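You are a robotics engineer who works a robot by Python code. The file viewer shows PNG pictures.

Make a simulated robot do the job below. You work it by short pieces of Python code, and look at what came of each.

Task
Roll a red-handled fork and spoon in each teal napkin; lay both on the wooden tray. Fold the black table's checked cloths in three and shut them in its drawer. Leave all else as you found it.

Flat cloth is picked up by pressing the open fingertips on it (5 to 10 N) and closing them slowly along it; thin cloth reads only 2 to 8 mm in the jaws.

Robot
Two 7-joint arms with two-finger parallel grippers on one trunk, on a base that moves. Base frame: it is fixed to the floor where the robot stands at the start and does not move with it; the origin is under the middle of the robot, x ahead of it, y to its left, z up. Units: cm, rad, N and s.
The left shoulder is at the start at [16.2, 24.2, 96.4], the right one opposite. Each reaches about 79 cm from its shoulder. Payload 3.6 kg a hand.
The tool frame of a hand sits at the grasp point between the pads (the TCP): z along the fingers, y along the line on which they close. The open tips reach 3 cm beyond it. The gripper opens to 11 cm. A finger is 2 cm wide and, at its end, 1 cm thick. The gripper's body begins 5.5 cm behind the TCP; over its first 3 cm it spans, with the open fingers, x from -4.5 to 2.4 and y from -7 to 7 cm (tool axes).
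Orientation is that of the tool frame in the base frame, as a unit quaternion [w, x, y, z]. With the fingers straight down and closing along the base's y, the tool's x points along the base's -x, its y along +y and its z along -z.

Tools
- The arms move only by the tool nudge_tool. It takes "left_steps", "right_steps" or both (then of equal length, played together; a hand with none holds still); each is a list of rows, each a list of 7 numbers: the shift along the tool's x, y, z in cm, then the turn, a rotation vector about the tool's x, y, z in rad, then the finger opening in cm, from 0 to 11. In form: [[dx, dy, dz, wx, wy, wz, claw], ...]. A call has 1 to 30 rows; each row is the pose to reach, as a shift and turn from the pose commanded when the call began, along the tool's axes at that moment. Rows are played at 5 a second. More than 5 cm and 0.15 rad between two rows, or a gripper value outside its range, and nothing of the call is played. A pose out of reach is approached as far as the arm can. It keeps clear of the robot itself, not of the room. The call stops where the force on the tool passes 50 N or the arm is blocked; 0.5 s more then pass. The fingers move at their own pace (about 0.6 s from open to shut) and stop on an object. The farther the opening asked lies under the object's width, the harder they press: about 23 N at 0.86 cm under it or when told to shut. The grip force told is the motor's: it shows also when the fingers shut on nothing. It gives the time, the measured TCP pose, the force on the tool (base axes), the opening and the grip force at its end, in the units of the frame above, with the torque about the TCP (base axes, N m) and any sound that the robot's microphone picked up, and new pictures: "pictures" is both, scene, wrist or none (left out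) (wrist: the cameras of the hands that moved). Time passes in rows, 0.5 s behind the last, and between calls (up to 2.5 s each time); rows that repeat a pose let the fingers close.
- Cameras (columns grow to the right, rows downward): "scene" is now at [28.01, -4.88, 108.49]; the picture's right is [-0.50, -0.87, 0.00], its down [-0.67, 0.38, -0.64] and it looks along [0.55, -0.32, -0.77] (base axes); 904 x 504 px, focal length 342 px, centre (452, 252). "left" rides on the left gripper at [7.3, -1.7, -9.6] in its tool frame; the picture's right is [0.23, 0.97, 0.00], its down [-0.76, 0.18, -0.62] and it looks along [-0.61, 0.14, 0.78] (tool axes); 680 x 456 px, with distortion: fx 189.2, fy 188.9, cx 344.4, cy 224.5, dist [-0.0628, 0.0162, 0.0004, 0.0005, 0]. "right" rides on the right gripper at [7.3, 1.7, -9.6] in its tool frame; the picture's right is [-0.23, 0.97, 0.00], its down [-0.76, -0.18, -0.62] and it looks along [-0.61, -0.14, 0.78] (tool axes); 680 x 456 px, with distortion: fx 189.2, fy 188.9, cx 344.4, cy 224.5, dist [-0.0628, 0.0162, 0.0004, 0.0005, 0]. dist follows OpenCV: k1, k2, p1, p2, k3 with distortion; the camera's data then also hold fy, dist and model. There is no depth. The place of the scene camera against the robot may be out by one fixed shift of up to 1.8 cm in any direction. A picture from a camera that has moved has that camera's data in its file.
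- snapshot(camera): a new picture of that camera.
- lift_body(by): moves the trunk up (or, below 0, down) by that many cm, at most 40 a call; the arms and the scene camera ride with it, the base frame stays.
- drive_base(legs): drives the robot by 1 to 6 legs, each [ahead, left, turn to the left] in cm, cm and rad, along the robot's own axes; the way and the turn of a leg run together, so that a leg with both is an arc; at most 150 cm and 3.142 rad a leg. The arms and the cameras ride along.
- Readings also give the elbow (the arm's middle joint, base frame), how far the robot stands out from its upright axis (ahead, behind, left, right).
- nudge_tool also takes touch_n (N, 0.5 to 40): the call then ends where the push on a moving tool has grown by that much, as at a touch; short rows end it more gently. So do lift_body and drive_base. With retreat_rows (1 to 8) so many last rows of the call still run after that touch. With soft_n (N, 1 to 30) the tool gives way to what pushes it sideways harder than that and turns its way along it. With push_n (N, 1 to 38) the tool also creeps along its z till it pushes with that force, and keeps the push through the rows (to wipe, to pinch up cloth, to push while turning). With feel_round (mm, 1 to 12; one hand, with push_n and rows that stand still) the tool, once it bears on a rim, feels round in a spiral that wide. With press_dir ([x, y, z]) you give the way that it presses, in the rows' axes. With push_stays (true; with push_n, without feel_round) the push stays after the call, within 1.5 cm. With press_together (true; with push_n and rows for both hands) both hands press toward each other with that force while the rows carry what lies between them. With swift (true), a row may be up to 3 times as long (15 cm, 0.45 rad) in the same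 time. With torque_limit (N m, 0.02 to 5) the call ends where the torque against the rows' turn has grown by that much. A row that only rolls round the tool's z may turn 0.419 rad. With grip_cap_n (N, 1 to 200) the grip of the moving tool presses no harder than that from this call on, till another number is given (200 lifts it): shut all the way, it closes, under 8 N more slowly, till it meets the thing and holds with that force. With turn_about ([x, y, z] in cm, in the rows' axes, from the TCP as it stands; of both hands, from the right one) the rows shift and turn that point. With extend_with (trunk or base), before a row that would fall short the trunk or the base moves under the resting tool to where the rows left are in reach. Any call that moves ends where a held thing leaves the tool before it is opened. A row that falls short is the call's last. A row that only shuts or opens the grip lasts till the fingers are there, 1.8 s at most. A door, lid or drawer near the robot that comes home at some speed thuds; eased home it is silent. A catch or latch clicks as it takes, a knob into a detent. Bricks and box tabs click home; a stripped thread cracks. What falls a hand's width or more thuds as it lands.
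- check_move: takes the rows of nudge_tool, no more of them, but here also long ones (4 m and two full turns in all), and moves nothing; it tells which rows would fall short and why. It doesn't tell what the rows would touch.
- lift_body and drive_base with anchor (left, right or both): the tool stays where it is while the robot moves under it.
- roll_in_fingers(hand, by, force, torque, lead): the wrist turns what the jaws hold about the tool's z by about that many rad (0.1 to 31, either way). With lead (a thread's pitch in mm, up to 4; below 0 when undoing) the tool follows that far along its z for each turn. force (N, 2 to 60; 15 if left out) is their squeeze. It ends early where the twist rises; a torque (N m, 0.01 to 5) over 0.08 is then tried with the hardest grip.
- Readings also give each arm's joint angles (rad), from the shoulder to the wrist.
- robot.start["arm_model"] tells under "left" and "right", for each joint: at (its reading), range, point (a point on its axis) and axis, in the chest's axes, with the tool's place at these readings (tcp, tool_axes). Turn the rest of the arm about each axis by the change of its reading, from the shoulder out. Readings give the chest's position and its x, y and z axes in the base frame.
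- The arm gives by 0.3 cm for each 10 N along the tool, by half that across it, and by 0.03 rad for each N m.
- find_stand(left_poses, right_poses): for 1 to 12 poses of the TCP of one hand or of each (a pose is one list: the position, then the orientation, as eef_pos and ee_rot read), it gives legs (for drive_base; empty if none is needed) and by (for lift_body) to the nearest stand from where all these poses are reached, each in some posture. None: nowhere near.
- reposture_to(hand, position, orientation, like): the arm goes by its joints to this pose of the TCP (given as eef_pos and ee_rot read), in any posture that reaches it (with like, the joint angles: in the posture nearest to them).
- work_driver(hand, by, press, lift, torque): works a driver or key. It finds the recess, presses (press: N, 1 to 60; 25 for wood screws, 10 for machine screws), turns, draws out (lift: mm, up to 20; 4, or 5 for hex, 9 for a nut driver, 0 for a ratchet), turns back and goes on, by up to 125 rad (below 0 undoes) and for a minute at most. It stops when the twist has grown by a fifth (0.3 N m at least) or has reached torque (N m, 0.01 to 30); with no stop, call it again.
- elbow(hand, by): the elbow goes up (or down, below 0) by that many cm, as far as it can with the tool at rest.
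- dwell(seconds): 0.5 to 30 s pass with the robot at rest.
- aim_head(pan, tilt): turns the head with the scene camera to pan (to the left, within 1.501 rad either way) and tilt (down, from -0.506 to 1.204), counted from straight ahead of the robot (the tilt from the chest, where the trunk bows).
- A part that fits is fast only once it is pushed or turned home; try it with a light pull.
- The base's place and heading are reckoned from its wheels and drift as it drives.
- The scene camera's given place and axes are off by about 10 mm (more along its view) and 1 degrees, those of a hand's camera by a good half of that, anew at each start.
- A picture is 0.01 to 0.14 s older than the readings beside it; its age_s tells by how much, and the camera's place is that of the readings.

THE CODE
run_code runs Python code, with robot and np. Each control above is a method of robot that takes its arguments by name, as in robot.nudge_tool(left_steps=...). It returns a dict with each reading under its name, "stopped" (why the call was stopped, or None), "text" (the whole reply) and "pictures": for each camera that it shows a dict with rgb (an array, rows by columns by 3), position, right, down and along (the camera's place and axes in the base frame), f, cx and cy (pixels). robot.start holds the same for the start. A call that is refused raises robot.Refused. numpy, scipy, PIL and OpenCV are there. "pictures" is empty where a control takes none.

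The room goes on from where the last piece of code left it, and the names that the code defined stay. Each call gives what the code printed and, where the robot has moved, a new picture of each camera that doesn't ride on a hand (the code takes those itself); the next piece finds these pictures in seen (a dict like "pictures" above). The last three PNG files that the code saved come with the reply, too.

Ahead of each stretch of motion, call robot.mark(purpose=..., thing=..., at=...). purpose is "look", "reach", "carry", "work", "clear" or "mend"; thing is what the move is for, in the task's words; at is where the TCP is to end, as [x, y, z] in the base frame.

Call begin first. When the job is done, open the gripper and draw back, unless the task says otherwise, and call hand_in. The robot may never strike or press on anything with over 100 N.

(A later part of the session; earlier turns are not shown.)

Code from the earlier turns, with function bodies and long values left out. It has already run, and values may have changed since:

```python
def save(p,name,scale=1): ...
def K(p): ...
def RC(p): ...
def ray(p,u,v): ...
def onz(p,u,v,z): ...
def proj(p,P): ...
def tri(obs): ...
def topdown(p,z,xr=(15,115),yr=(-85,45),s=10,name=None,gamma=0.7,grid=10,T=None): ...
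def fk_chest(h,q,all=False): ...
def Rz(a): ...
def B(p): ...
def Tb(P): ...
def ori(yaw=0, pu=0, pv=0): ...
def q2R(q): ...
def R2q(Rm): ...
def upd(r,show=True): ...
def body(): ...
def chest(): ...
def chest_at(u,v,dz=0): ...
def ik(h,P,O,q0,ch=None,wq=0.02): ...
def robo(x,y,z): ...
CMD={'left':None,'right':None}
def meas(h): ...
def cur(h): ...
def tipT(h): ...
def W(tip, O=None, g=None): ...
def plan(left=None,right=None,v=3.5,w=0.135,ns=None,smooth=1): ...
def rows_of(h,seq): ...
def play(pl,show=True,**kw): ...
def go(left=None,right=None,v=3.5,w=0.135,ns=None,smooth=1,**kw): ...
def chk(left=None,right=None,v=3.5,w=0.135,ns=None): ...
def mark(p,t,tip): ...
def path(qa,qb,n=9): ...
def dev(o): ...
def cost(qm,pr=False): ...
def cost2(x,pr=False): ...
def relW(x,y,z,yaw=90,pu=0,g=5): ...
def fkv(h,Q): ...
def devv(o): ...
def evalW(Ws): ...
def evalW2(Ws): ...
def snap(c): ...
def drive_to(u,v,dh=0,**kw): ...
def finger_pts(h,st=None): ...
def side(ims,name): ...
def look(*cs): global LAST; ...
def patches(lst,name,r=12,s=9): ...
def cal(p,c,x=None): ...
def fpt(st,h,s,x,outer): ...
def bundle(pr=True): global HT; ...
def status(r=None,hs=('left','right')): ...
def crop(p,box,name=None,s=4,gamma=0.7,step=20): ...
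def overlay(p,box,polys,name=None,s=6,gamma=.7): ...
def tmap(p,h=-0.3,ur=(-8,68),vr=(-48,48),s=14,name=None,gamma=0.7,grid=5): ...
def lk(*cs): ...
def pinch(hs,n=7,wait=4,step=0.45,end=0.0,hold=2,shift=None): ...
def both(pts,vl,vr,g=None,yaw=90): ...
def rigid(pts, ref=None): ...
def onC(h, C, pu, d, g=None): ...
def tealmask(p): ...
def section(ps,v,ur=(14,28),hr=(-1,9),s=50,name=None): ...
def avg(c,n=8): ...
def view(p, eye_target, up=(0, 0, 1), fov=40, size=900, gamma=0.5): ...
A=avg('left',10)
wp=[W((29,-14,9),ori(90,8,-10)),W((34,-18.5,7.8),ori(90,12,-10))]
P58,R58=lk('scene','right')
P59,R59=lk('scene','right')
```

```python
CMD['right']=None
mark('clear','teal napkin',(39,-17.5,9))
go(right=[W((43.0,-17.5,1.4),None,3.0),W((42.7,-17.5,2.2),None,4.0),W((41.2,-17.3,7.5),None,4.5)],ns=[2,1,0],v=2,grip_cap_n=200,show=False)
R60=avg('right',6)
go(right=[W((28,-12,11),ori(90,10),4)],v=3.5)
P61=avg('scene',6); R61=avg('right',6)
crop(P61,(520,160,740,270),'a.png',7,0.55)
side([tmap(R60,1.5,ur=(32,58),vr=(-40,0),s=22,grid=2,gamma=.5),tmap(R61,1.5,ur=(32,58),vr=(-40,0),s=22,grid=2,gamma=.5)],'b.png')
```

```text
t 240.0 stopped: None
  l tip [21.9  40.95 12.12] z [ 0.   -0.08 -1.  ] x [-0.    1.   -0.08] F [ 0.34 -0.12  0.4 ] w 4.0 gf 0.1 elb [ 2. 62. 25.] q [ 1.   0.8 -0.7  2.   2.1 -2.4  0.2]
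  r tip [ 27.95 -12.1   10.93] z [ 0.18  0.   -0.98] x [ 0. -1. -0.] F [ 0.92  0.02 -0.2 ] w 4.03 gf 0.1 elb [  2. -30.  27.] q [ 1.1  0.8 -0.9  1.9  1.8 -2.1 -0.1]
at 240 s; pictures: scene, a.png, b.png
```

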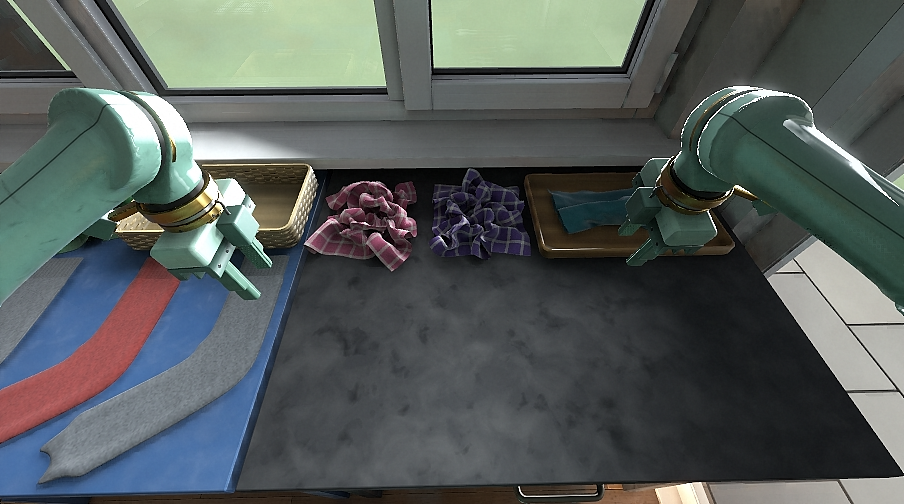

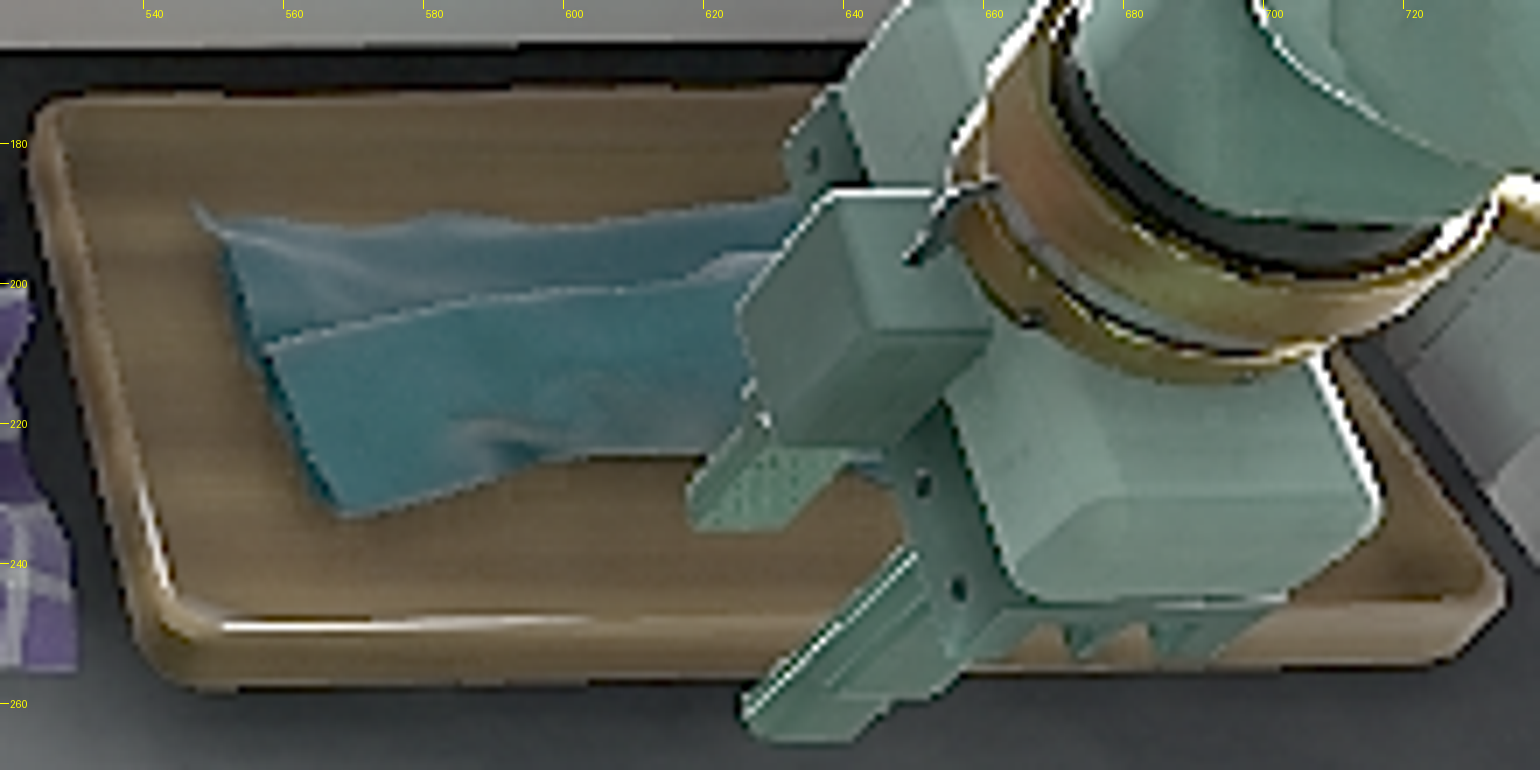

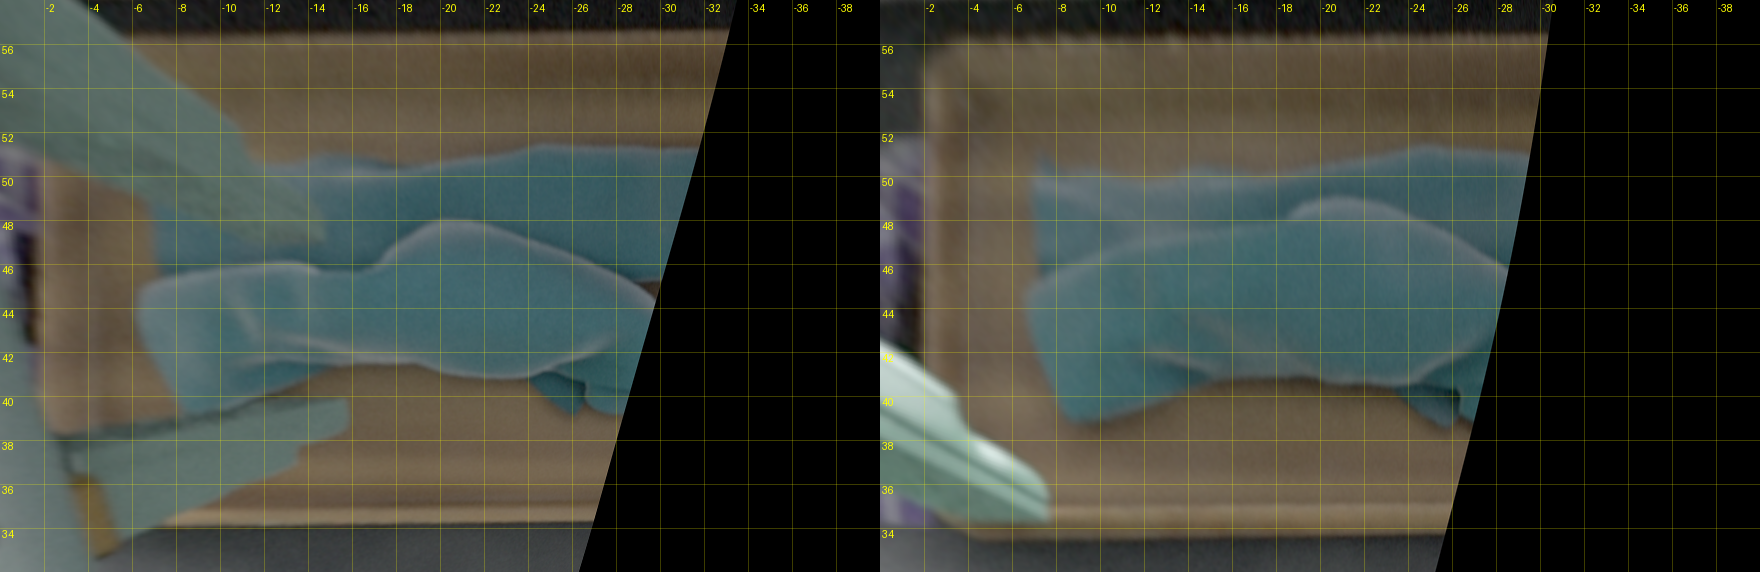

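```python
CMD['right']=None
mark('mend','teal napkin',(43,-17.8,0.9))
go(right=[W((40.5,-17.5,7),ori(90,14),5),W((42.6,-17.8,3.2),ori(90,12),5)],v=[3.5,1.8],show=False)
R62=lk('right')
go(right=[W((43.0,-17.8,1.3)),W((43.1,-17.8,0.4))],v=[0.8,0.4],touch_n=3,smooth=0)
P63,R63=lk('scene','right')
side([crop(R62,(150,0,500,290),None,2,.5),crop(R63,(150,0,500,290),None,2,.5)],'a.png')
```

```text
t 243.9 stopped: stopped in row 6 (right hand): the force on the tool changed by as much as was asked; the commanded pose now lies on the row's line, as far along as the tool got
  l tip [21.9  40.95 12.12] z [ 0.   -0.08 -1.  ] x [-0.    1.   -0.08] F [ 0.33 -0.54  0.1 ] w 4.0 gf 0.0 elb [ 2. 62. 25.] q [ 1.   0.8 -0.7  2.   2.1 -2.4  0.2]
  r tip [ 42.98 -17.69   1.07] z [ 0.2  -0.   -0.98] x [ 0. -1.  0.] F [-0.17  0.27  0.4 ] w 5.12 gf 0.0 elb [ 10. -20.  26.] q [ 1.2  0.4 -0.8  0.8  1.3 -1.6 -0.9]
at 244 s; pictures: scene, a.png
```

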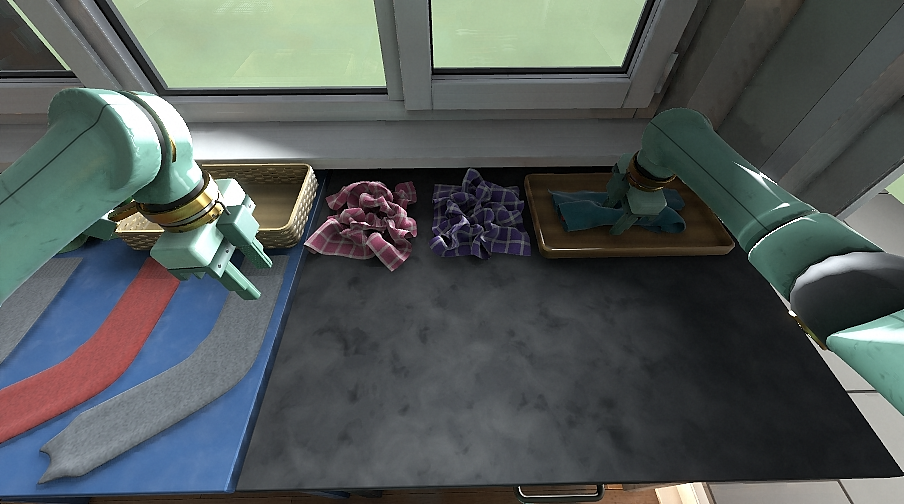

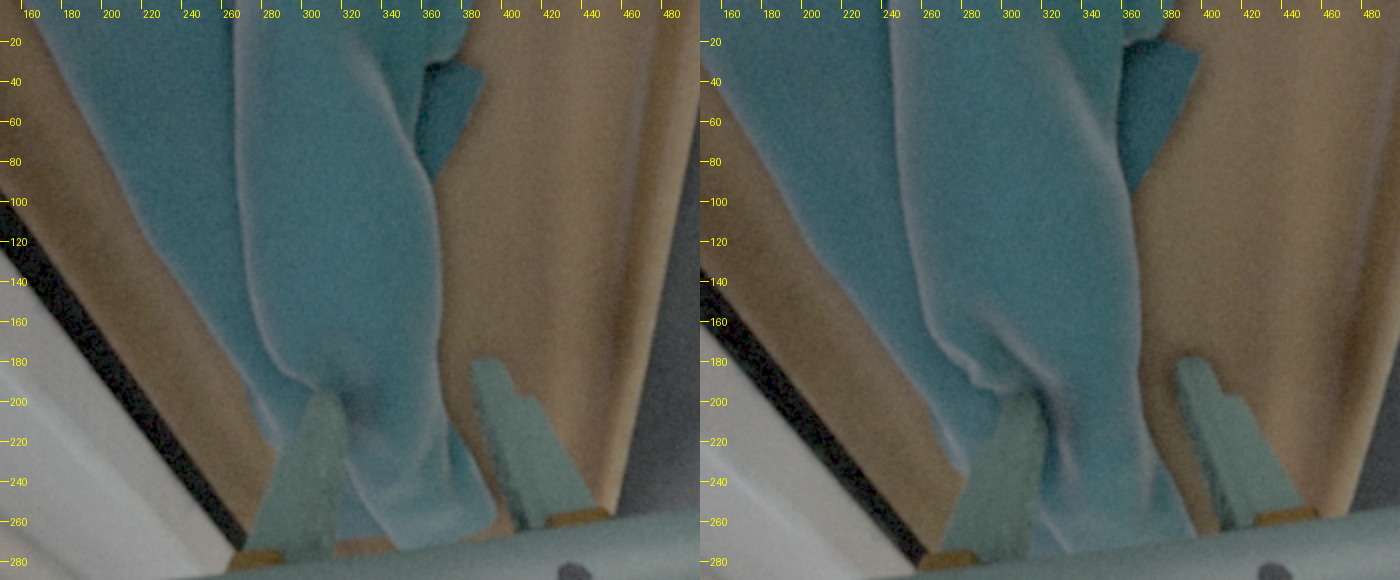

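```python
t=tipT('right').copy()
go(right=[W(t+[0,0,-0.25],None,1.5),W(None,None,0)],ns=[4,2],grip_cap_n=20,smooth=0)
go(right=[W((42.2,-17.7,4),ori(90,12,-4)),W((40,-17.5,8.5),ori(90,10,-9))],v=1.8)
P64,R64=lk('scene','right')
side([crop(P64,(520,150,780,300),None,4),crop(R64,(150,0,500,290),None,2,.5)],'a.png')
```

```text
t 246.0 stopped: None
  l tip [21.9  40.96 12.12] z [ 0.   -0.08 -1.  ] x [-0.    1.   -0.08] F [ 0.33 -0.54  0.3 ] w 4.0 gf 0.0 elb [ 2. 62. 25.] q [ 1.   0.8 -0.7  2.   2.1 -2.4  0.2]
  r tip [ 43.05 -17.74   0.77] z [ 0.21  0.   -0.98] x [ 0. -1.  0.] F [0.22 0.36 1.  ] w 2.0 gf 18.3 elb [ 10. -20.  26.] q [ 1.2  0.4 -0.8  0.8  1.3 -1.6 -0.9]
  extra {'left_mean force': [0.32, -0.6, 0.15], 'right_mean force': [0.3, 0.28, 0.74]}
t 247.5 stopped: None
  l tip [21.91 40.95 12.12] z [ 0.   -0.08 -1.  ] x [-0.    1.   -0.08] F [ 0.12 -0.49  0.1 ] w 4.0 gf 0.1 elb [ 2. 62. 25.] q [ 1.   0.8 -0.7  2.   2.1 -2.4  0.2]
  r tip [ 39.99 -17.58   8.46] z [ 0.17 -0.16 -0.97] x [-0.02 -0.99  0.16] F [ 0.24  0.26 -1.4 ] w 2.0 gf 18.3 elb [  9. -23.  27.] q [ 1.2  0.6 -0.8  1.2  1.4 -2.  -0.5]
at 248 s; pictures: scene, a.png
```

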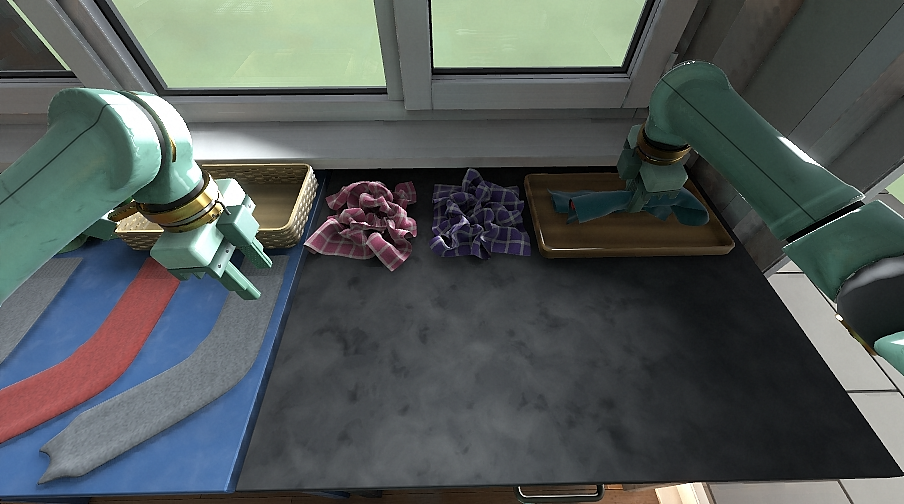

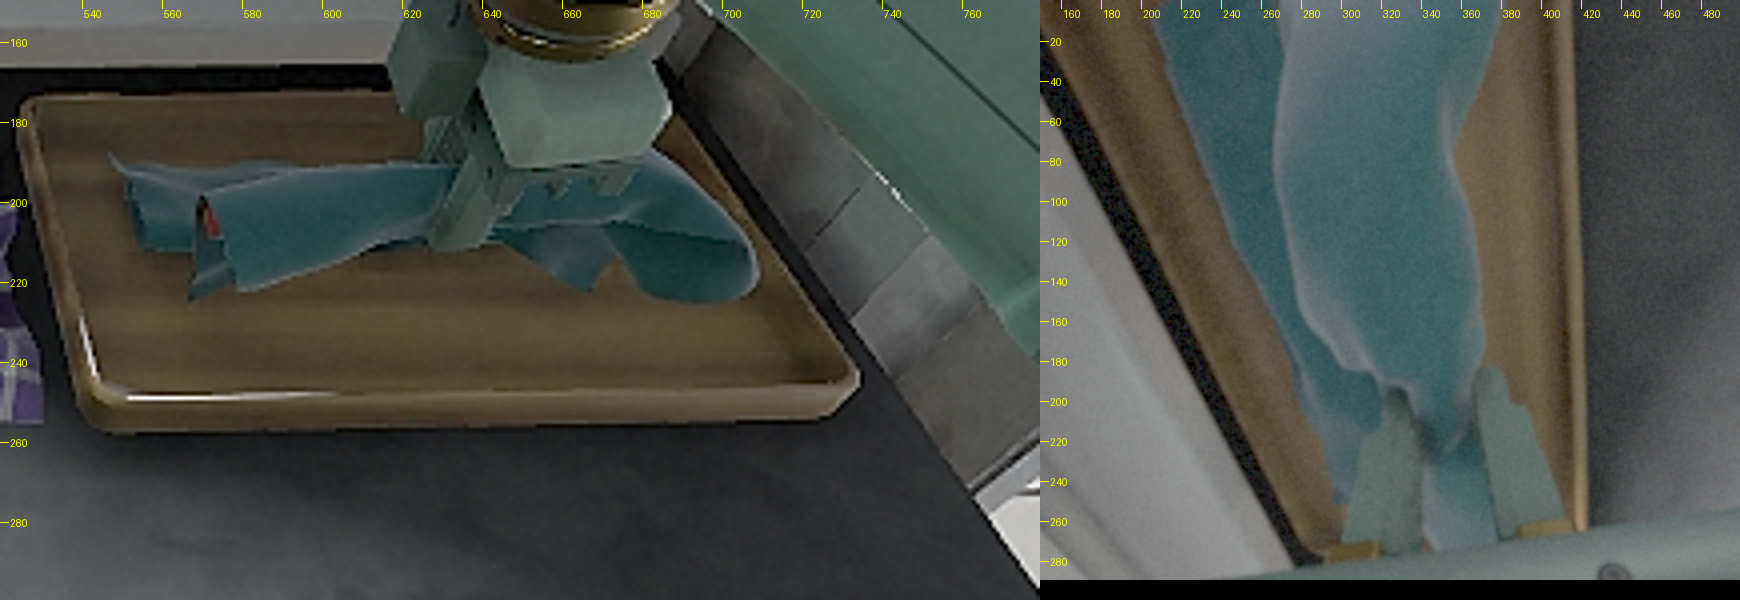

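```python
mark('mend','teal napkin',(15,-5.5,0.4))
go(right=[W((33,-11,8.3),ori(90,4,-5)),W((26,-5.5,6.8),ori(90,0,-4)),W((21,-5.5,3.2),ori(90,0,-2)),W((17.5,-5.5,1.3),ori(90)),W((15,-5.5,0.7))],v=[2.5,2.5,1.6,1.4,1.2],show=False)
go(right=[W(None,None,3.4),W((15,-5.5,1.5),None,5),W((17,-10,7),None,5),W((22,-17,7),None,3.4)],left=[None,None,W((22,28,10),ori(-90),3.4),W((22,14,8),ori(-90),3.4)],ns=[2,1,0,0],v=3.3,grip_cap_n=200)
P65,L65,R65=lk('scene','left','right')
tmap(P65,0.5,ur=(4,40),vr=(-28,12),s=25,grid=2,name='a.png')
side([tmap(L65,0.5,ur=(6,32),vr=(-10,14),s=25,grid=2),tmap(R65,0.5,ur=(6,32),vr=(-26,0),s=25,grid=2)],'b.png')
```

```text
t 254.8 stopped: None
  l tip [22.08 13.98  8.01] z [-0.  0. -1.] x [-0.01  1.    0.  ] F [0.29 0.07 0.3 ] w 3.4 gf 0.0 elb [11. 40. 23.] q [ 1.2  0.1 -1.1  1.6  1.8 -2.4  0.6]
  r tip [ 22.05 -17.12   6.91] z [-0.  0. -1.] x [ 0. -1. -0.] F [0.15 0.24 0.  ] w 3.38 gf 0.0 elb [ -2. -33.  26.] q [ 0.9  1.  -0.8  1.9  1.9 -2.1 -0.2]
at 255 s; pictures: scene, a.png, b.png
```

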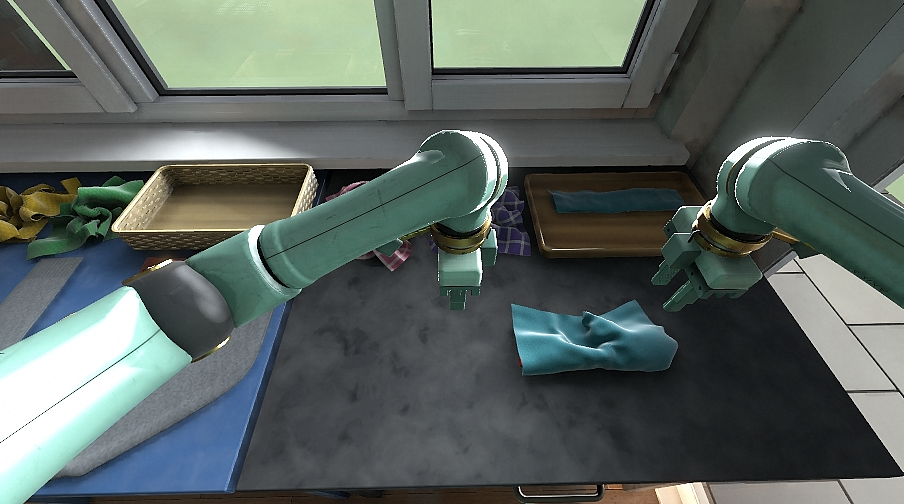

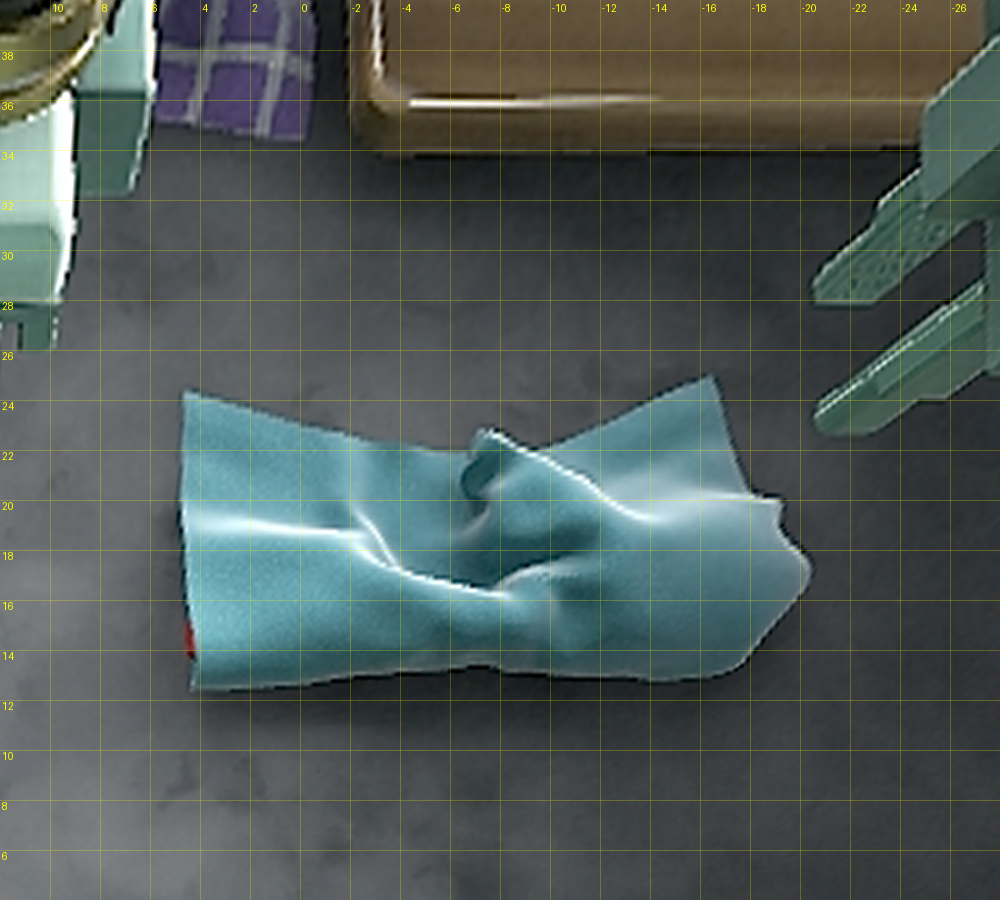

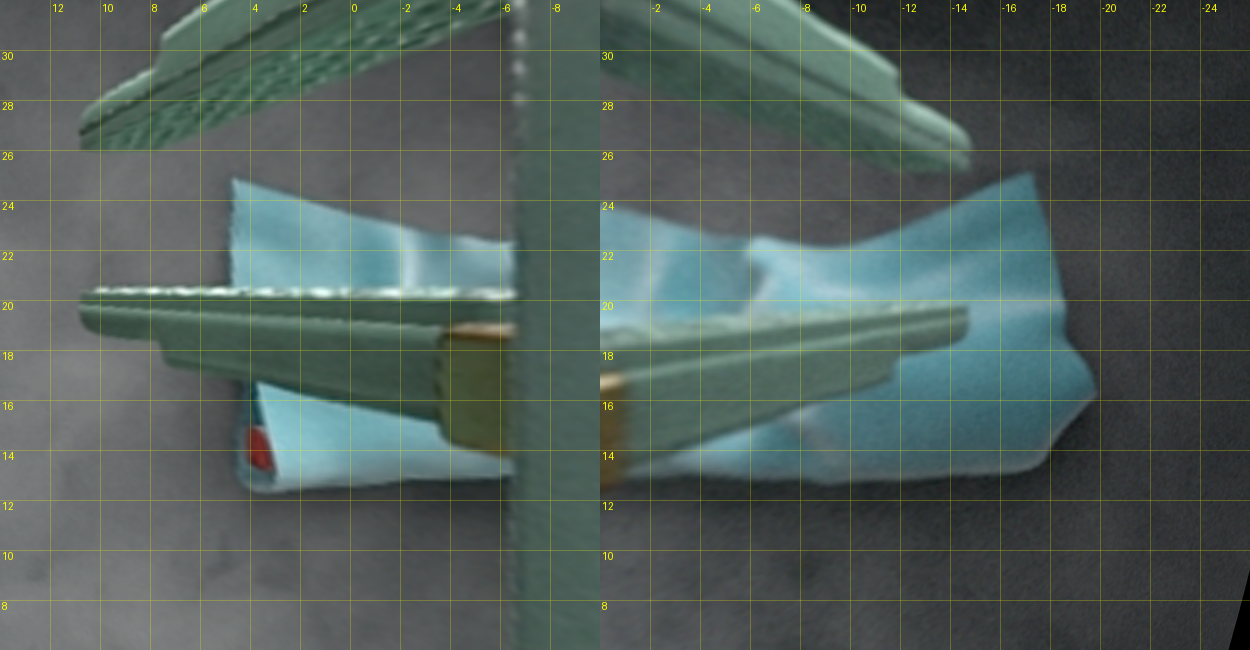

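```python
CMD['left']=CMD['right']=None
mark('mend','teal napkin',(22.4,-15.4,0.1))
Lw=[W((22.2,3.6,4),ori(-97),3.3),W((22.2,2.9,0.6))]; Rw=[W((22.4,-15.6,3.6),ori(105),3.3),W((22.4,-15.3,0.35))]
up=dict(left=[W((20,3.4,6),ori(-90)),W((15,4.5,12)),W((13,5.5,20)),W((13,6,29))],right=[W((20,-15.8,6),ori(90)),W((15,-16.2,12)),W((13,-16.5,20)),W((13,-16.5,29))])
chk(left=Lw+up['left'],right=Rw+up['right'])
go(left=Lw,right=Rw,v=[3,1.3],show=False)
pinch(['left','right'],wait=3,step=0.45,n=7.5)
P66,L66,R66=lk('scene','left','right')
side([crop(L66,(140,0,540,300),None,2),crop(R66,(140,0,540,300),None,2)],'b.png')
```

```text
16 rows: every row is in reach
t 260.8 stopped: None
  l tip [22.12  2.88  0.42] z [ 0.01 -0.   -1.  ] x [ 0.13  0.99 -0.  ] F [ 0.72 -0.86  7.5 ] w 0.2 gf 23.2 elb [ 8. 28. 23.] q [ 1.1 -0.3 -1.2  1.   1.4 -2.   0.1]
  r tip [ 22.39 -15.24  -0.13] z [ 0.01 -0.01 -1.  ] x [ 0.26 -0.97  0.01] F [0.88 0.21 7.6 ] w 0.2 gf 22.9 elb [ -2. -31.  22.] q [ 0.8  0.9 -0.8  1.8  1.6 -2.  -0.5]
  extra {'left_mean force': [0.63, -0.43, 7.02], 'right_mean force': [-0.03, -0.03, 6.59]}
at 261 s; pictures: scene, b.png
```

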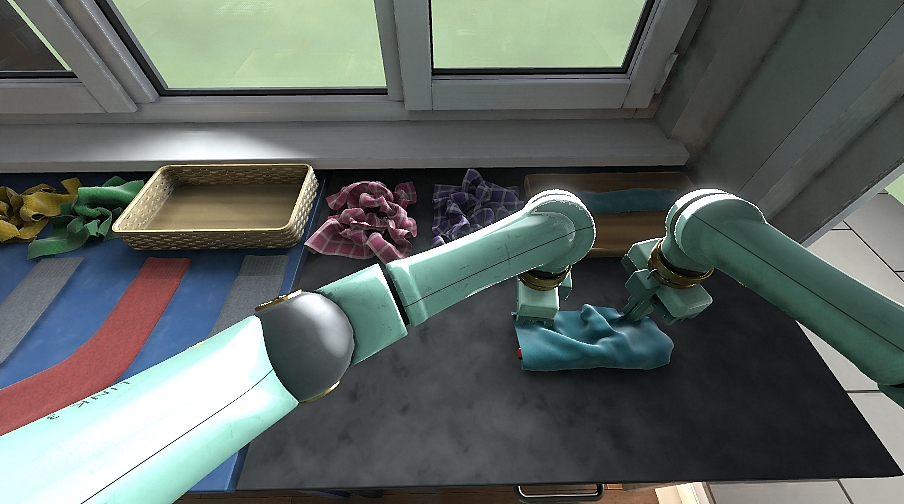

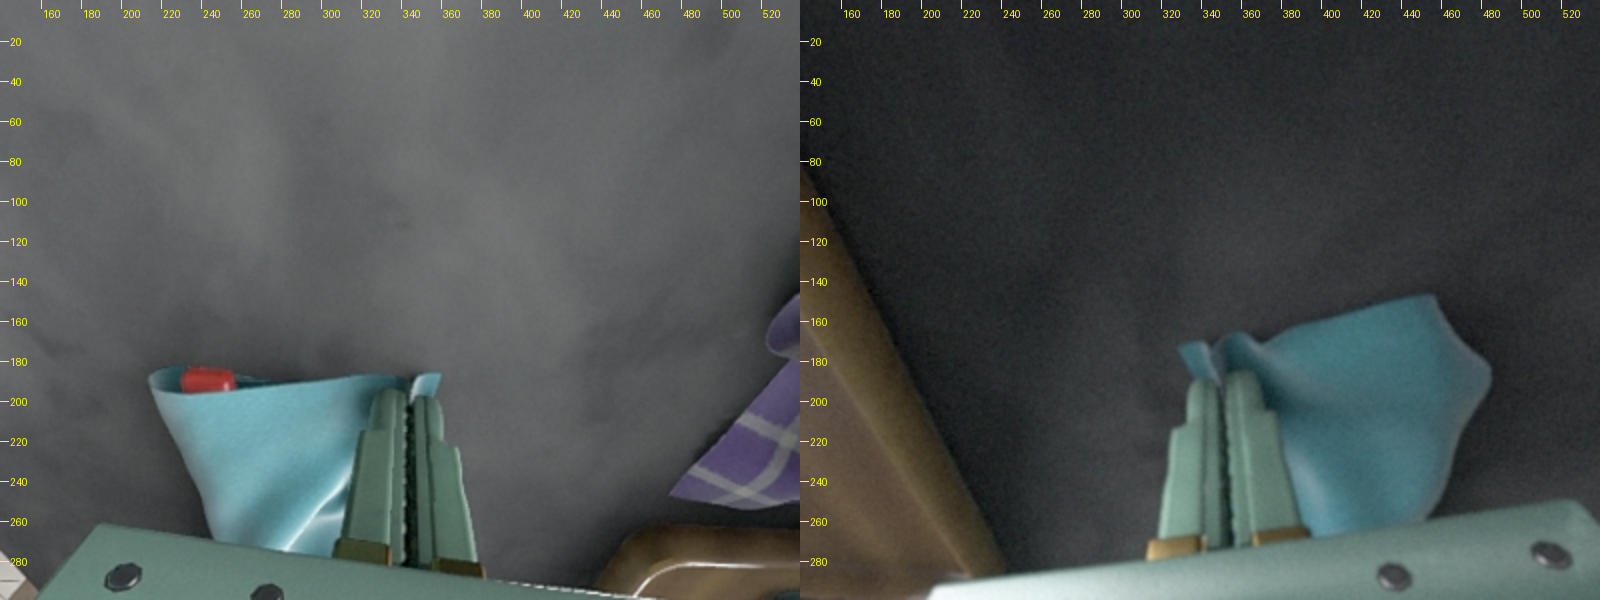

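```python
import inspect
print(up)
status()
```

```text
{'left': [{'tip': array([ 61.64, -30.87,  78.  ]), 'O': array([[ 0.23,  0.97,  0.  ],
       [ 0.97, -0.23,  0.  ],
       [ 0.  ,  0.  , -1.  ]]), 'g': None}, {'tip': array([ 57.04, -28.63,  84.  ]), 'O': None, 'g': None}, {'tip': array([ 55.33, -27.19,  92.  ]), 'O': None, 'g': None}, {'tip': array([ 55.44, -26.71, 101.  ]), 'O': None, 'g': None}], 'right': [{'tip': array([ 57.15, -49.54,  78.  ]), 'O': array([[-0.23, -0.97,  0.  ],
       [-0.97,  0.23,  0.  ],
       [ 0.  ,  0.  , -1.  ]]), 'g': None}, {'tip': array([ 52.2 , -48.76,  84.  ]), 'O': None, 'g': None}, {'tip': array([ 50.18, -48.58,  92.  ]), 'O': None, 'g': None}, {'tip': array([ 50.18, -48.58, 101.  ]), 'O': None, 'g': None}]}
t 260.8 stopped: None
  l tip [22.12  2.88  0.42] z [ 0.01 -0.   -1.  ] x [ 0.13  0.99 -0.  ] F [ 0.72 -0.86  7.5 ] w 0.2 gf 23.2 elb [ 8. 28. 23.] q [ 1.1 -0.3 -1.2  1.   1.4 -2.   0.1]
  r tip [ 22.39 -15.24  -0.13] z [ 0.01 -0.01 -1.  ] x [ 0.26 -0.97  0.01] F [0.88 0.21 7.6 ] w 0.2 gf 22.9 elb [ -2. -31.  22.] q [ 0.8  0.9 -0.8  1.8  1.6 -2.  -0.5]
  extra {'left_mean force': [0.63, -0.43, 7.02], 'right_mean force': [-0.03, -0.03, 6.59]}
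at 261 s; pictures: none, as the robot has not moved
```

```python
s=avg('scene',4)
im=crop(s,(200,150,750,504),'/tmp/a.png',s=2)
tmap(s,0,(-5,62),(-45,48),s=12,name='/tmp/b.png')
print([Tb(w['tip']) for w in up['left']],[Tb(w['tip']) for w in up['right']])
```

```text
[array([20. ,  3.4,  6. ]), array([15. ,  4.5, 12. ]), array([13. ,  5.5, 20. ]), array([13.,  6., 29.])] [array([ 20. , -15.8,   6. ]), array([ 15. , -16.2,  12. ]), array([ 13. , -16.5,  20. ]), array([ 13. , -16.5,  29. ])]
at 261 s; pictures: a.png, b.png
```

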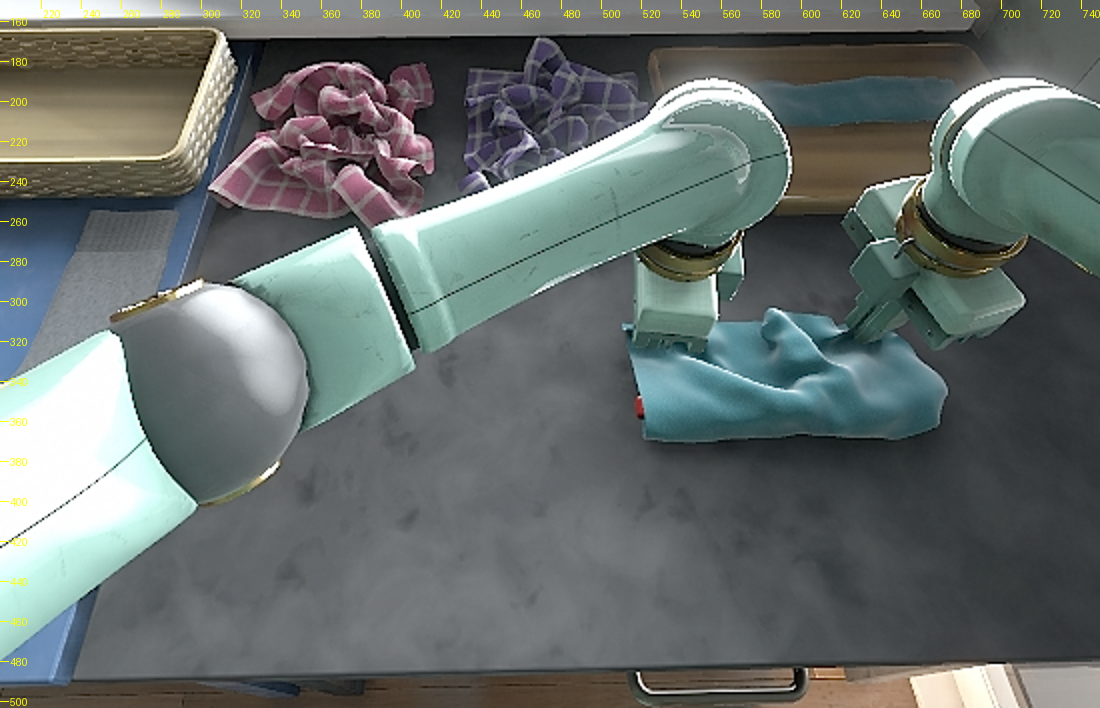

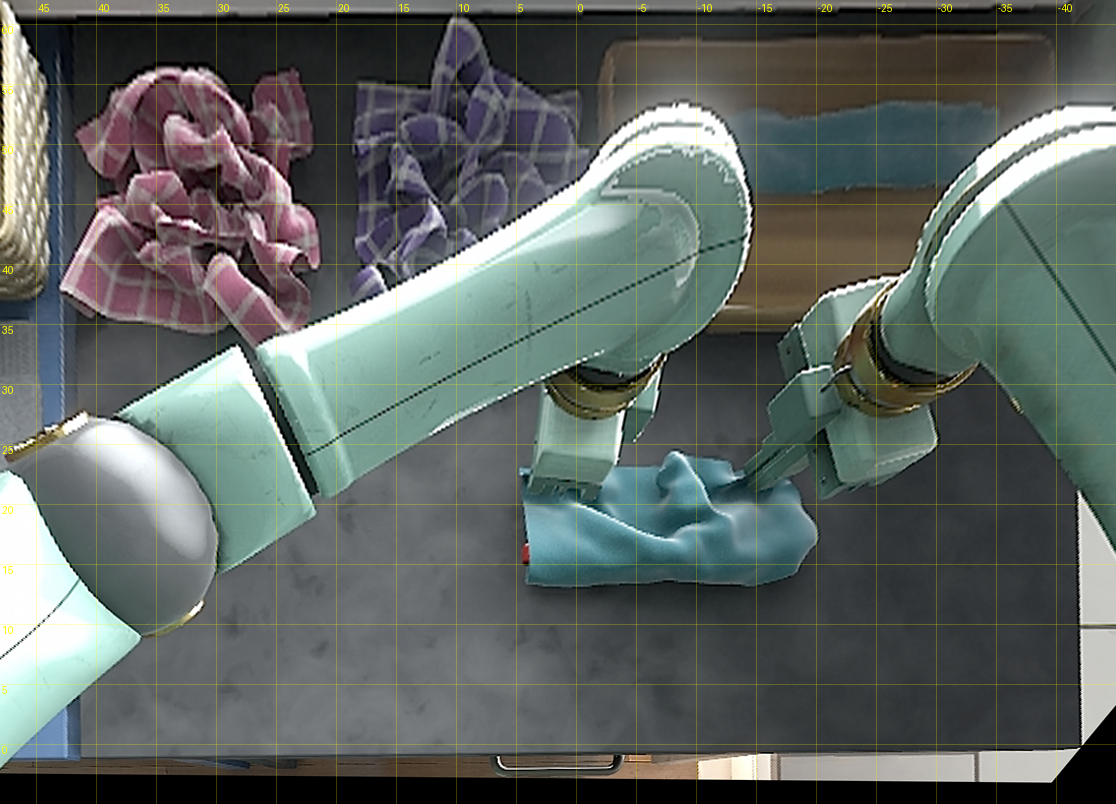

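```python
CMD['left']=CMD['right']=None
mark('mend','teal napkin (unroll the loose roll)',(13,6,29))
go(left=up['left'][:3],right=up['right'][:3],v=2.0)
s=avg('scene',3)
crop(s,(350,120,800,504),'/tmp/a.png',s=2.4)
```

```text
t 264.1 stopped: None
  l tip [13.02  5.38 19.76] z [-0.  0. -1.] x [-0.01  1.    0.  ] F [ 0.46 -0.2   0.2 ] w 0.2 gf 23.7 elb [15. 33. 34.] q [ 1.6 -0.1 -1.3  1.7  2.3 -2.4  1.1]
  r tip [ 13.06 -16.58  19.74] z [-0.    0.01 -1.  ] x [-0.01 -1.   -0.01] F [ 0.42  0.41 -0.2 ] w 0.2 gf 23.0 elb [ -6. -38.  35.] q [ 1.2  1.3 -0.8  2.3  2.4 -2.3  0.2]
at 264 s; pictures: scene, a.png
```

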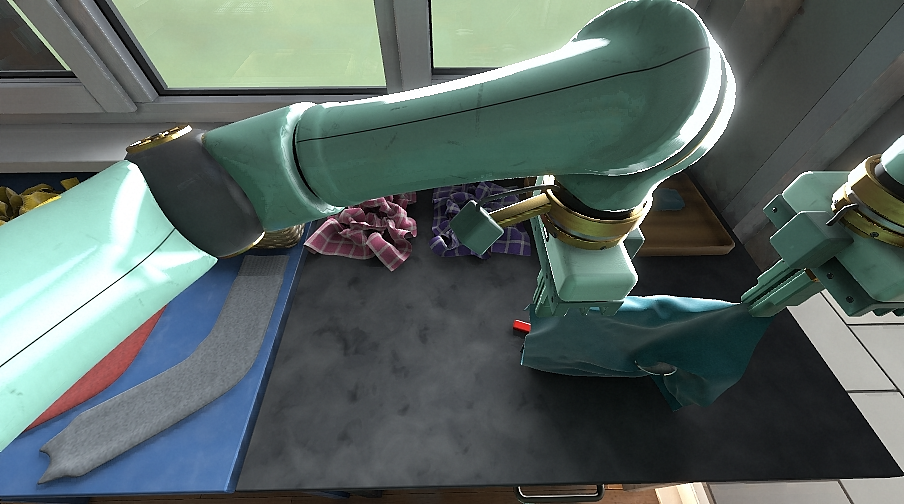

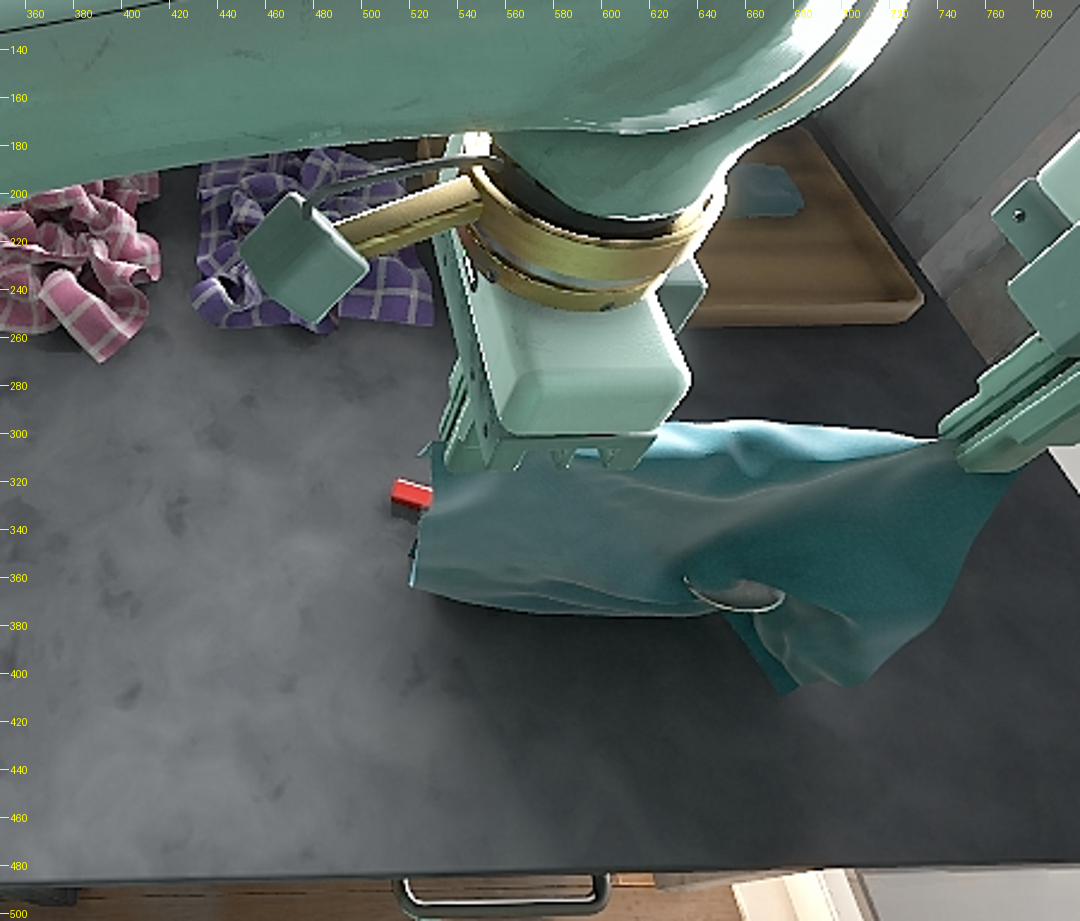

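```python
s=avg('scene',8);l=avg('left',6);r_=avg('right',6)
crop(s,(590,310,760,420),'/tmp/a.png',s=6,gamma=0.55)
crop(l,(0,0,680,456),'/tmp/b.png',s=1.7,step=40)
crop(r_,(0,0,680,456),'/tmp/c.png',s=1.7,step=40)
```

```text
at 265 s; pictures: a.png, b.png, c.png
```

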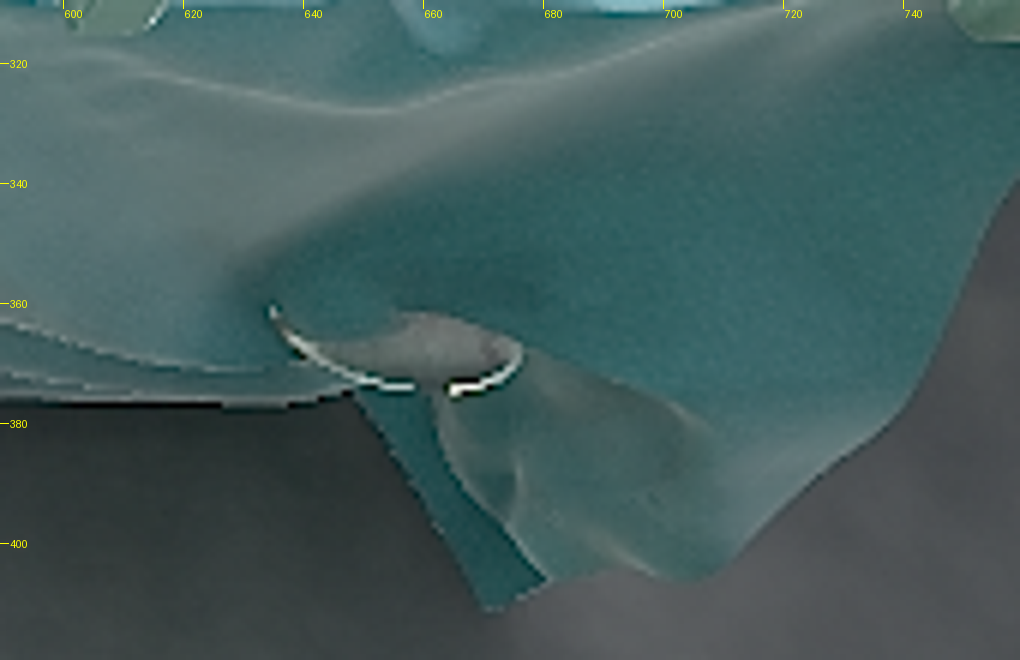

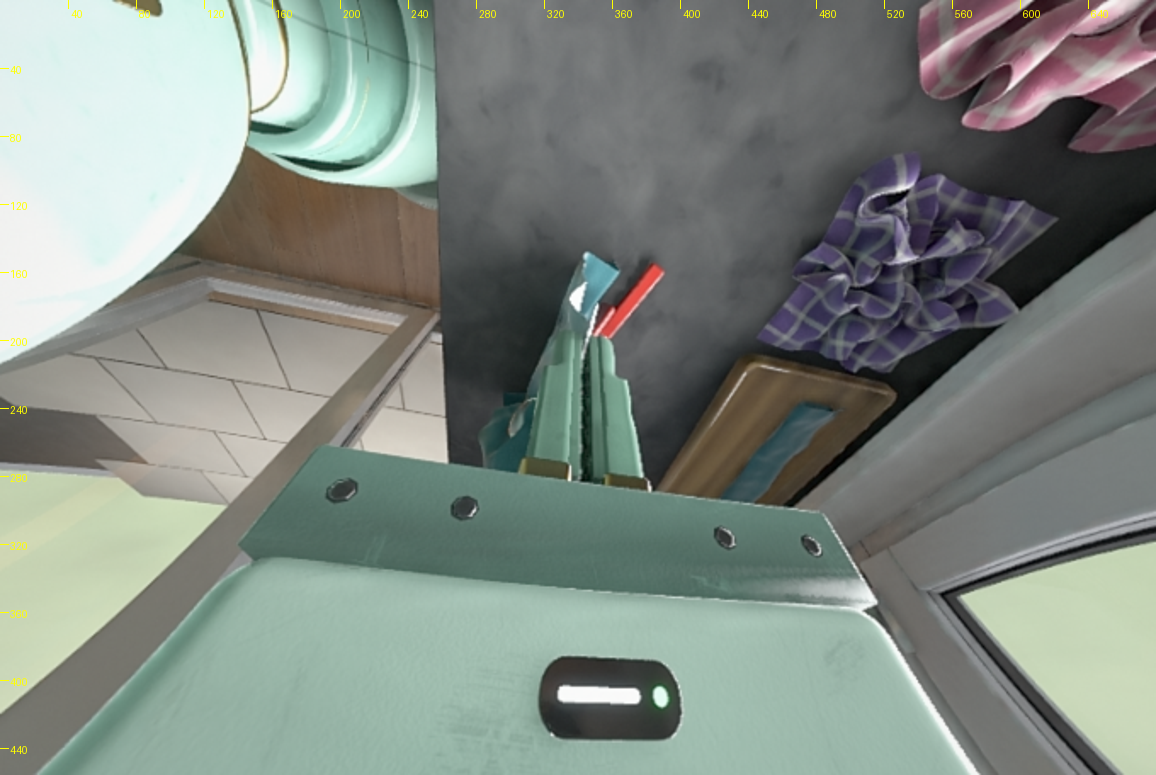

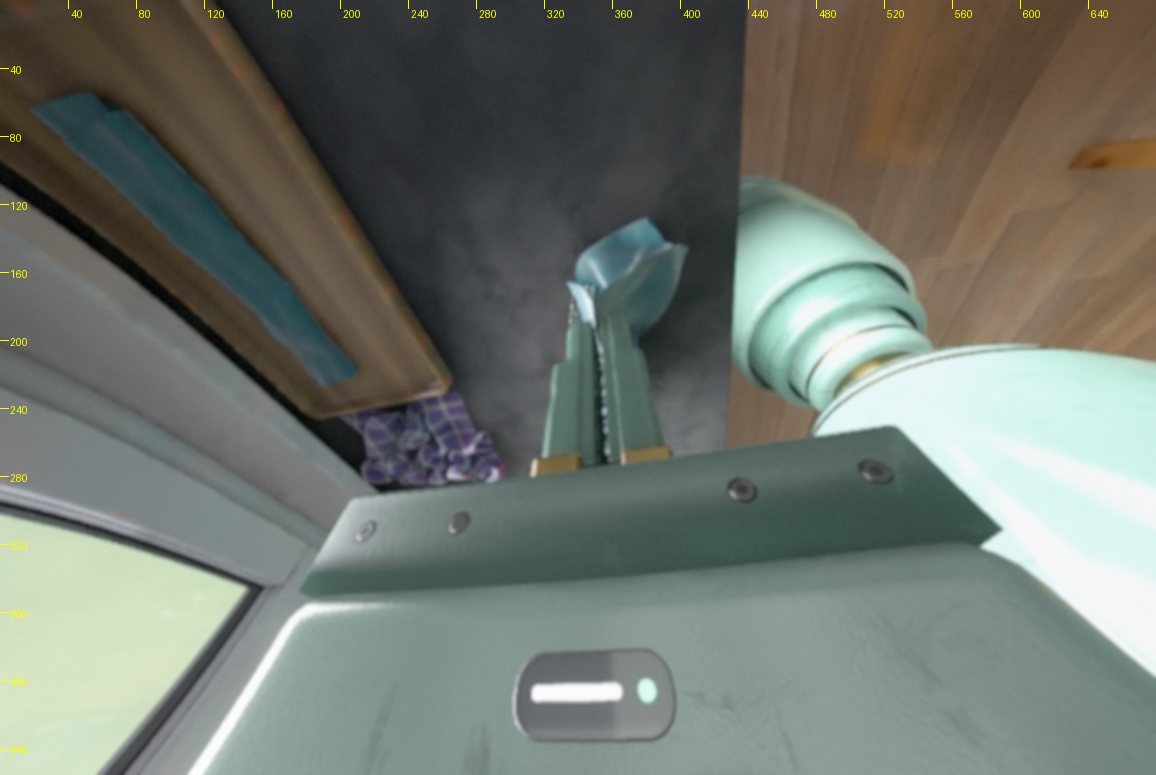

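```python
crop(l,(260,130,410,285),'/tmp/b.png',s=7,step=10,gamma=0.6)
crop(r_,(310,110,430,230),'/tmp/c.png',s=7,step=10,gamma=0.6)
crop(s,(490,290,590,380),'/tmp/a.png',s=8,step=10,gamma=0.6)
```

```text
at 265 s; pictures: b.png, c.png, a.png
```

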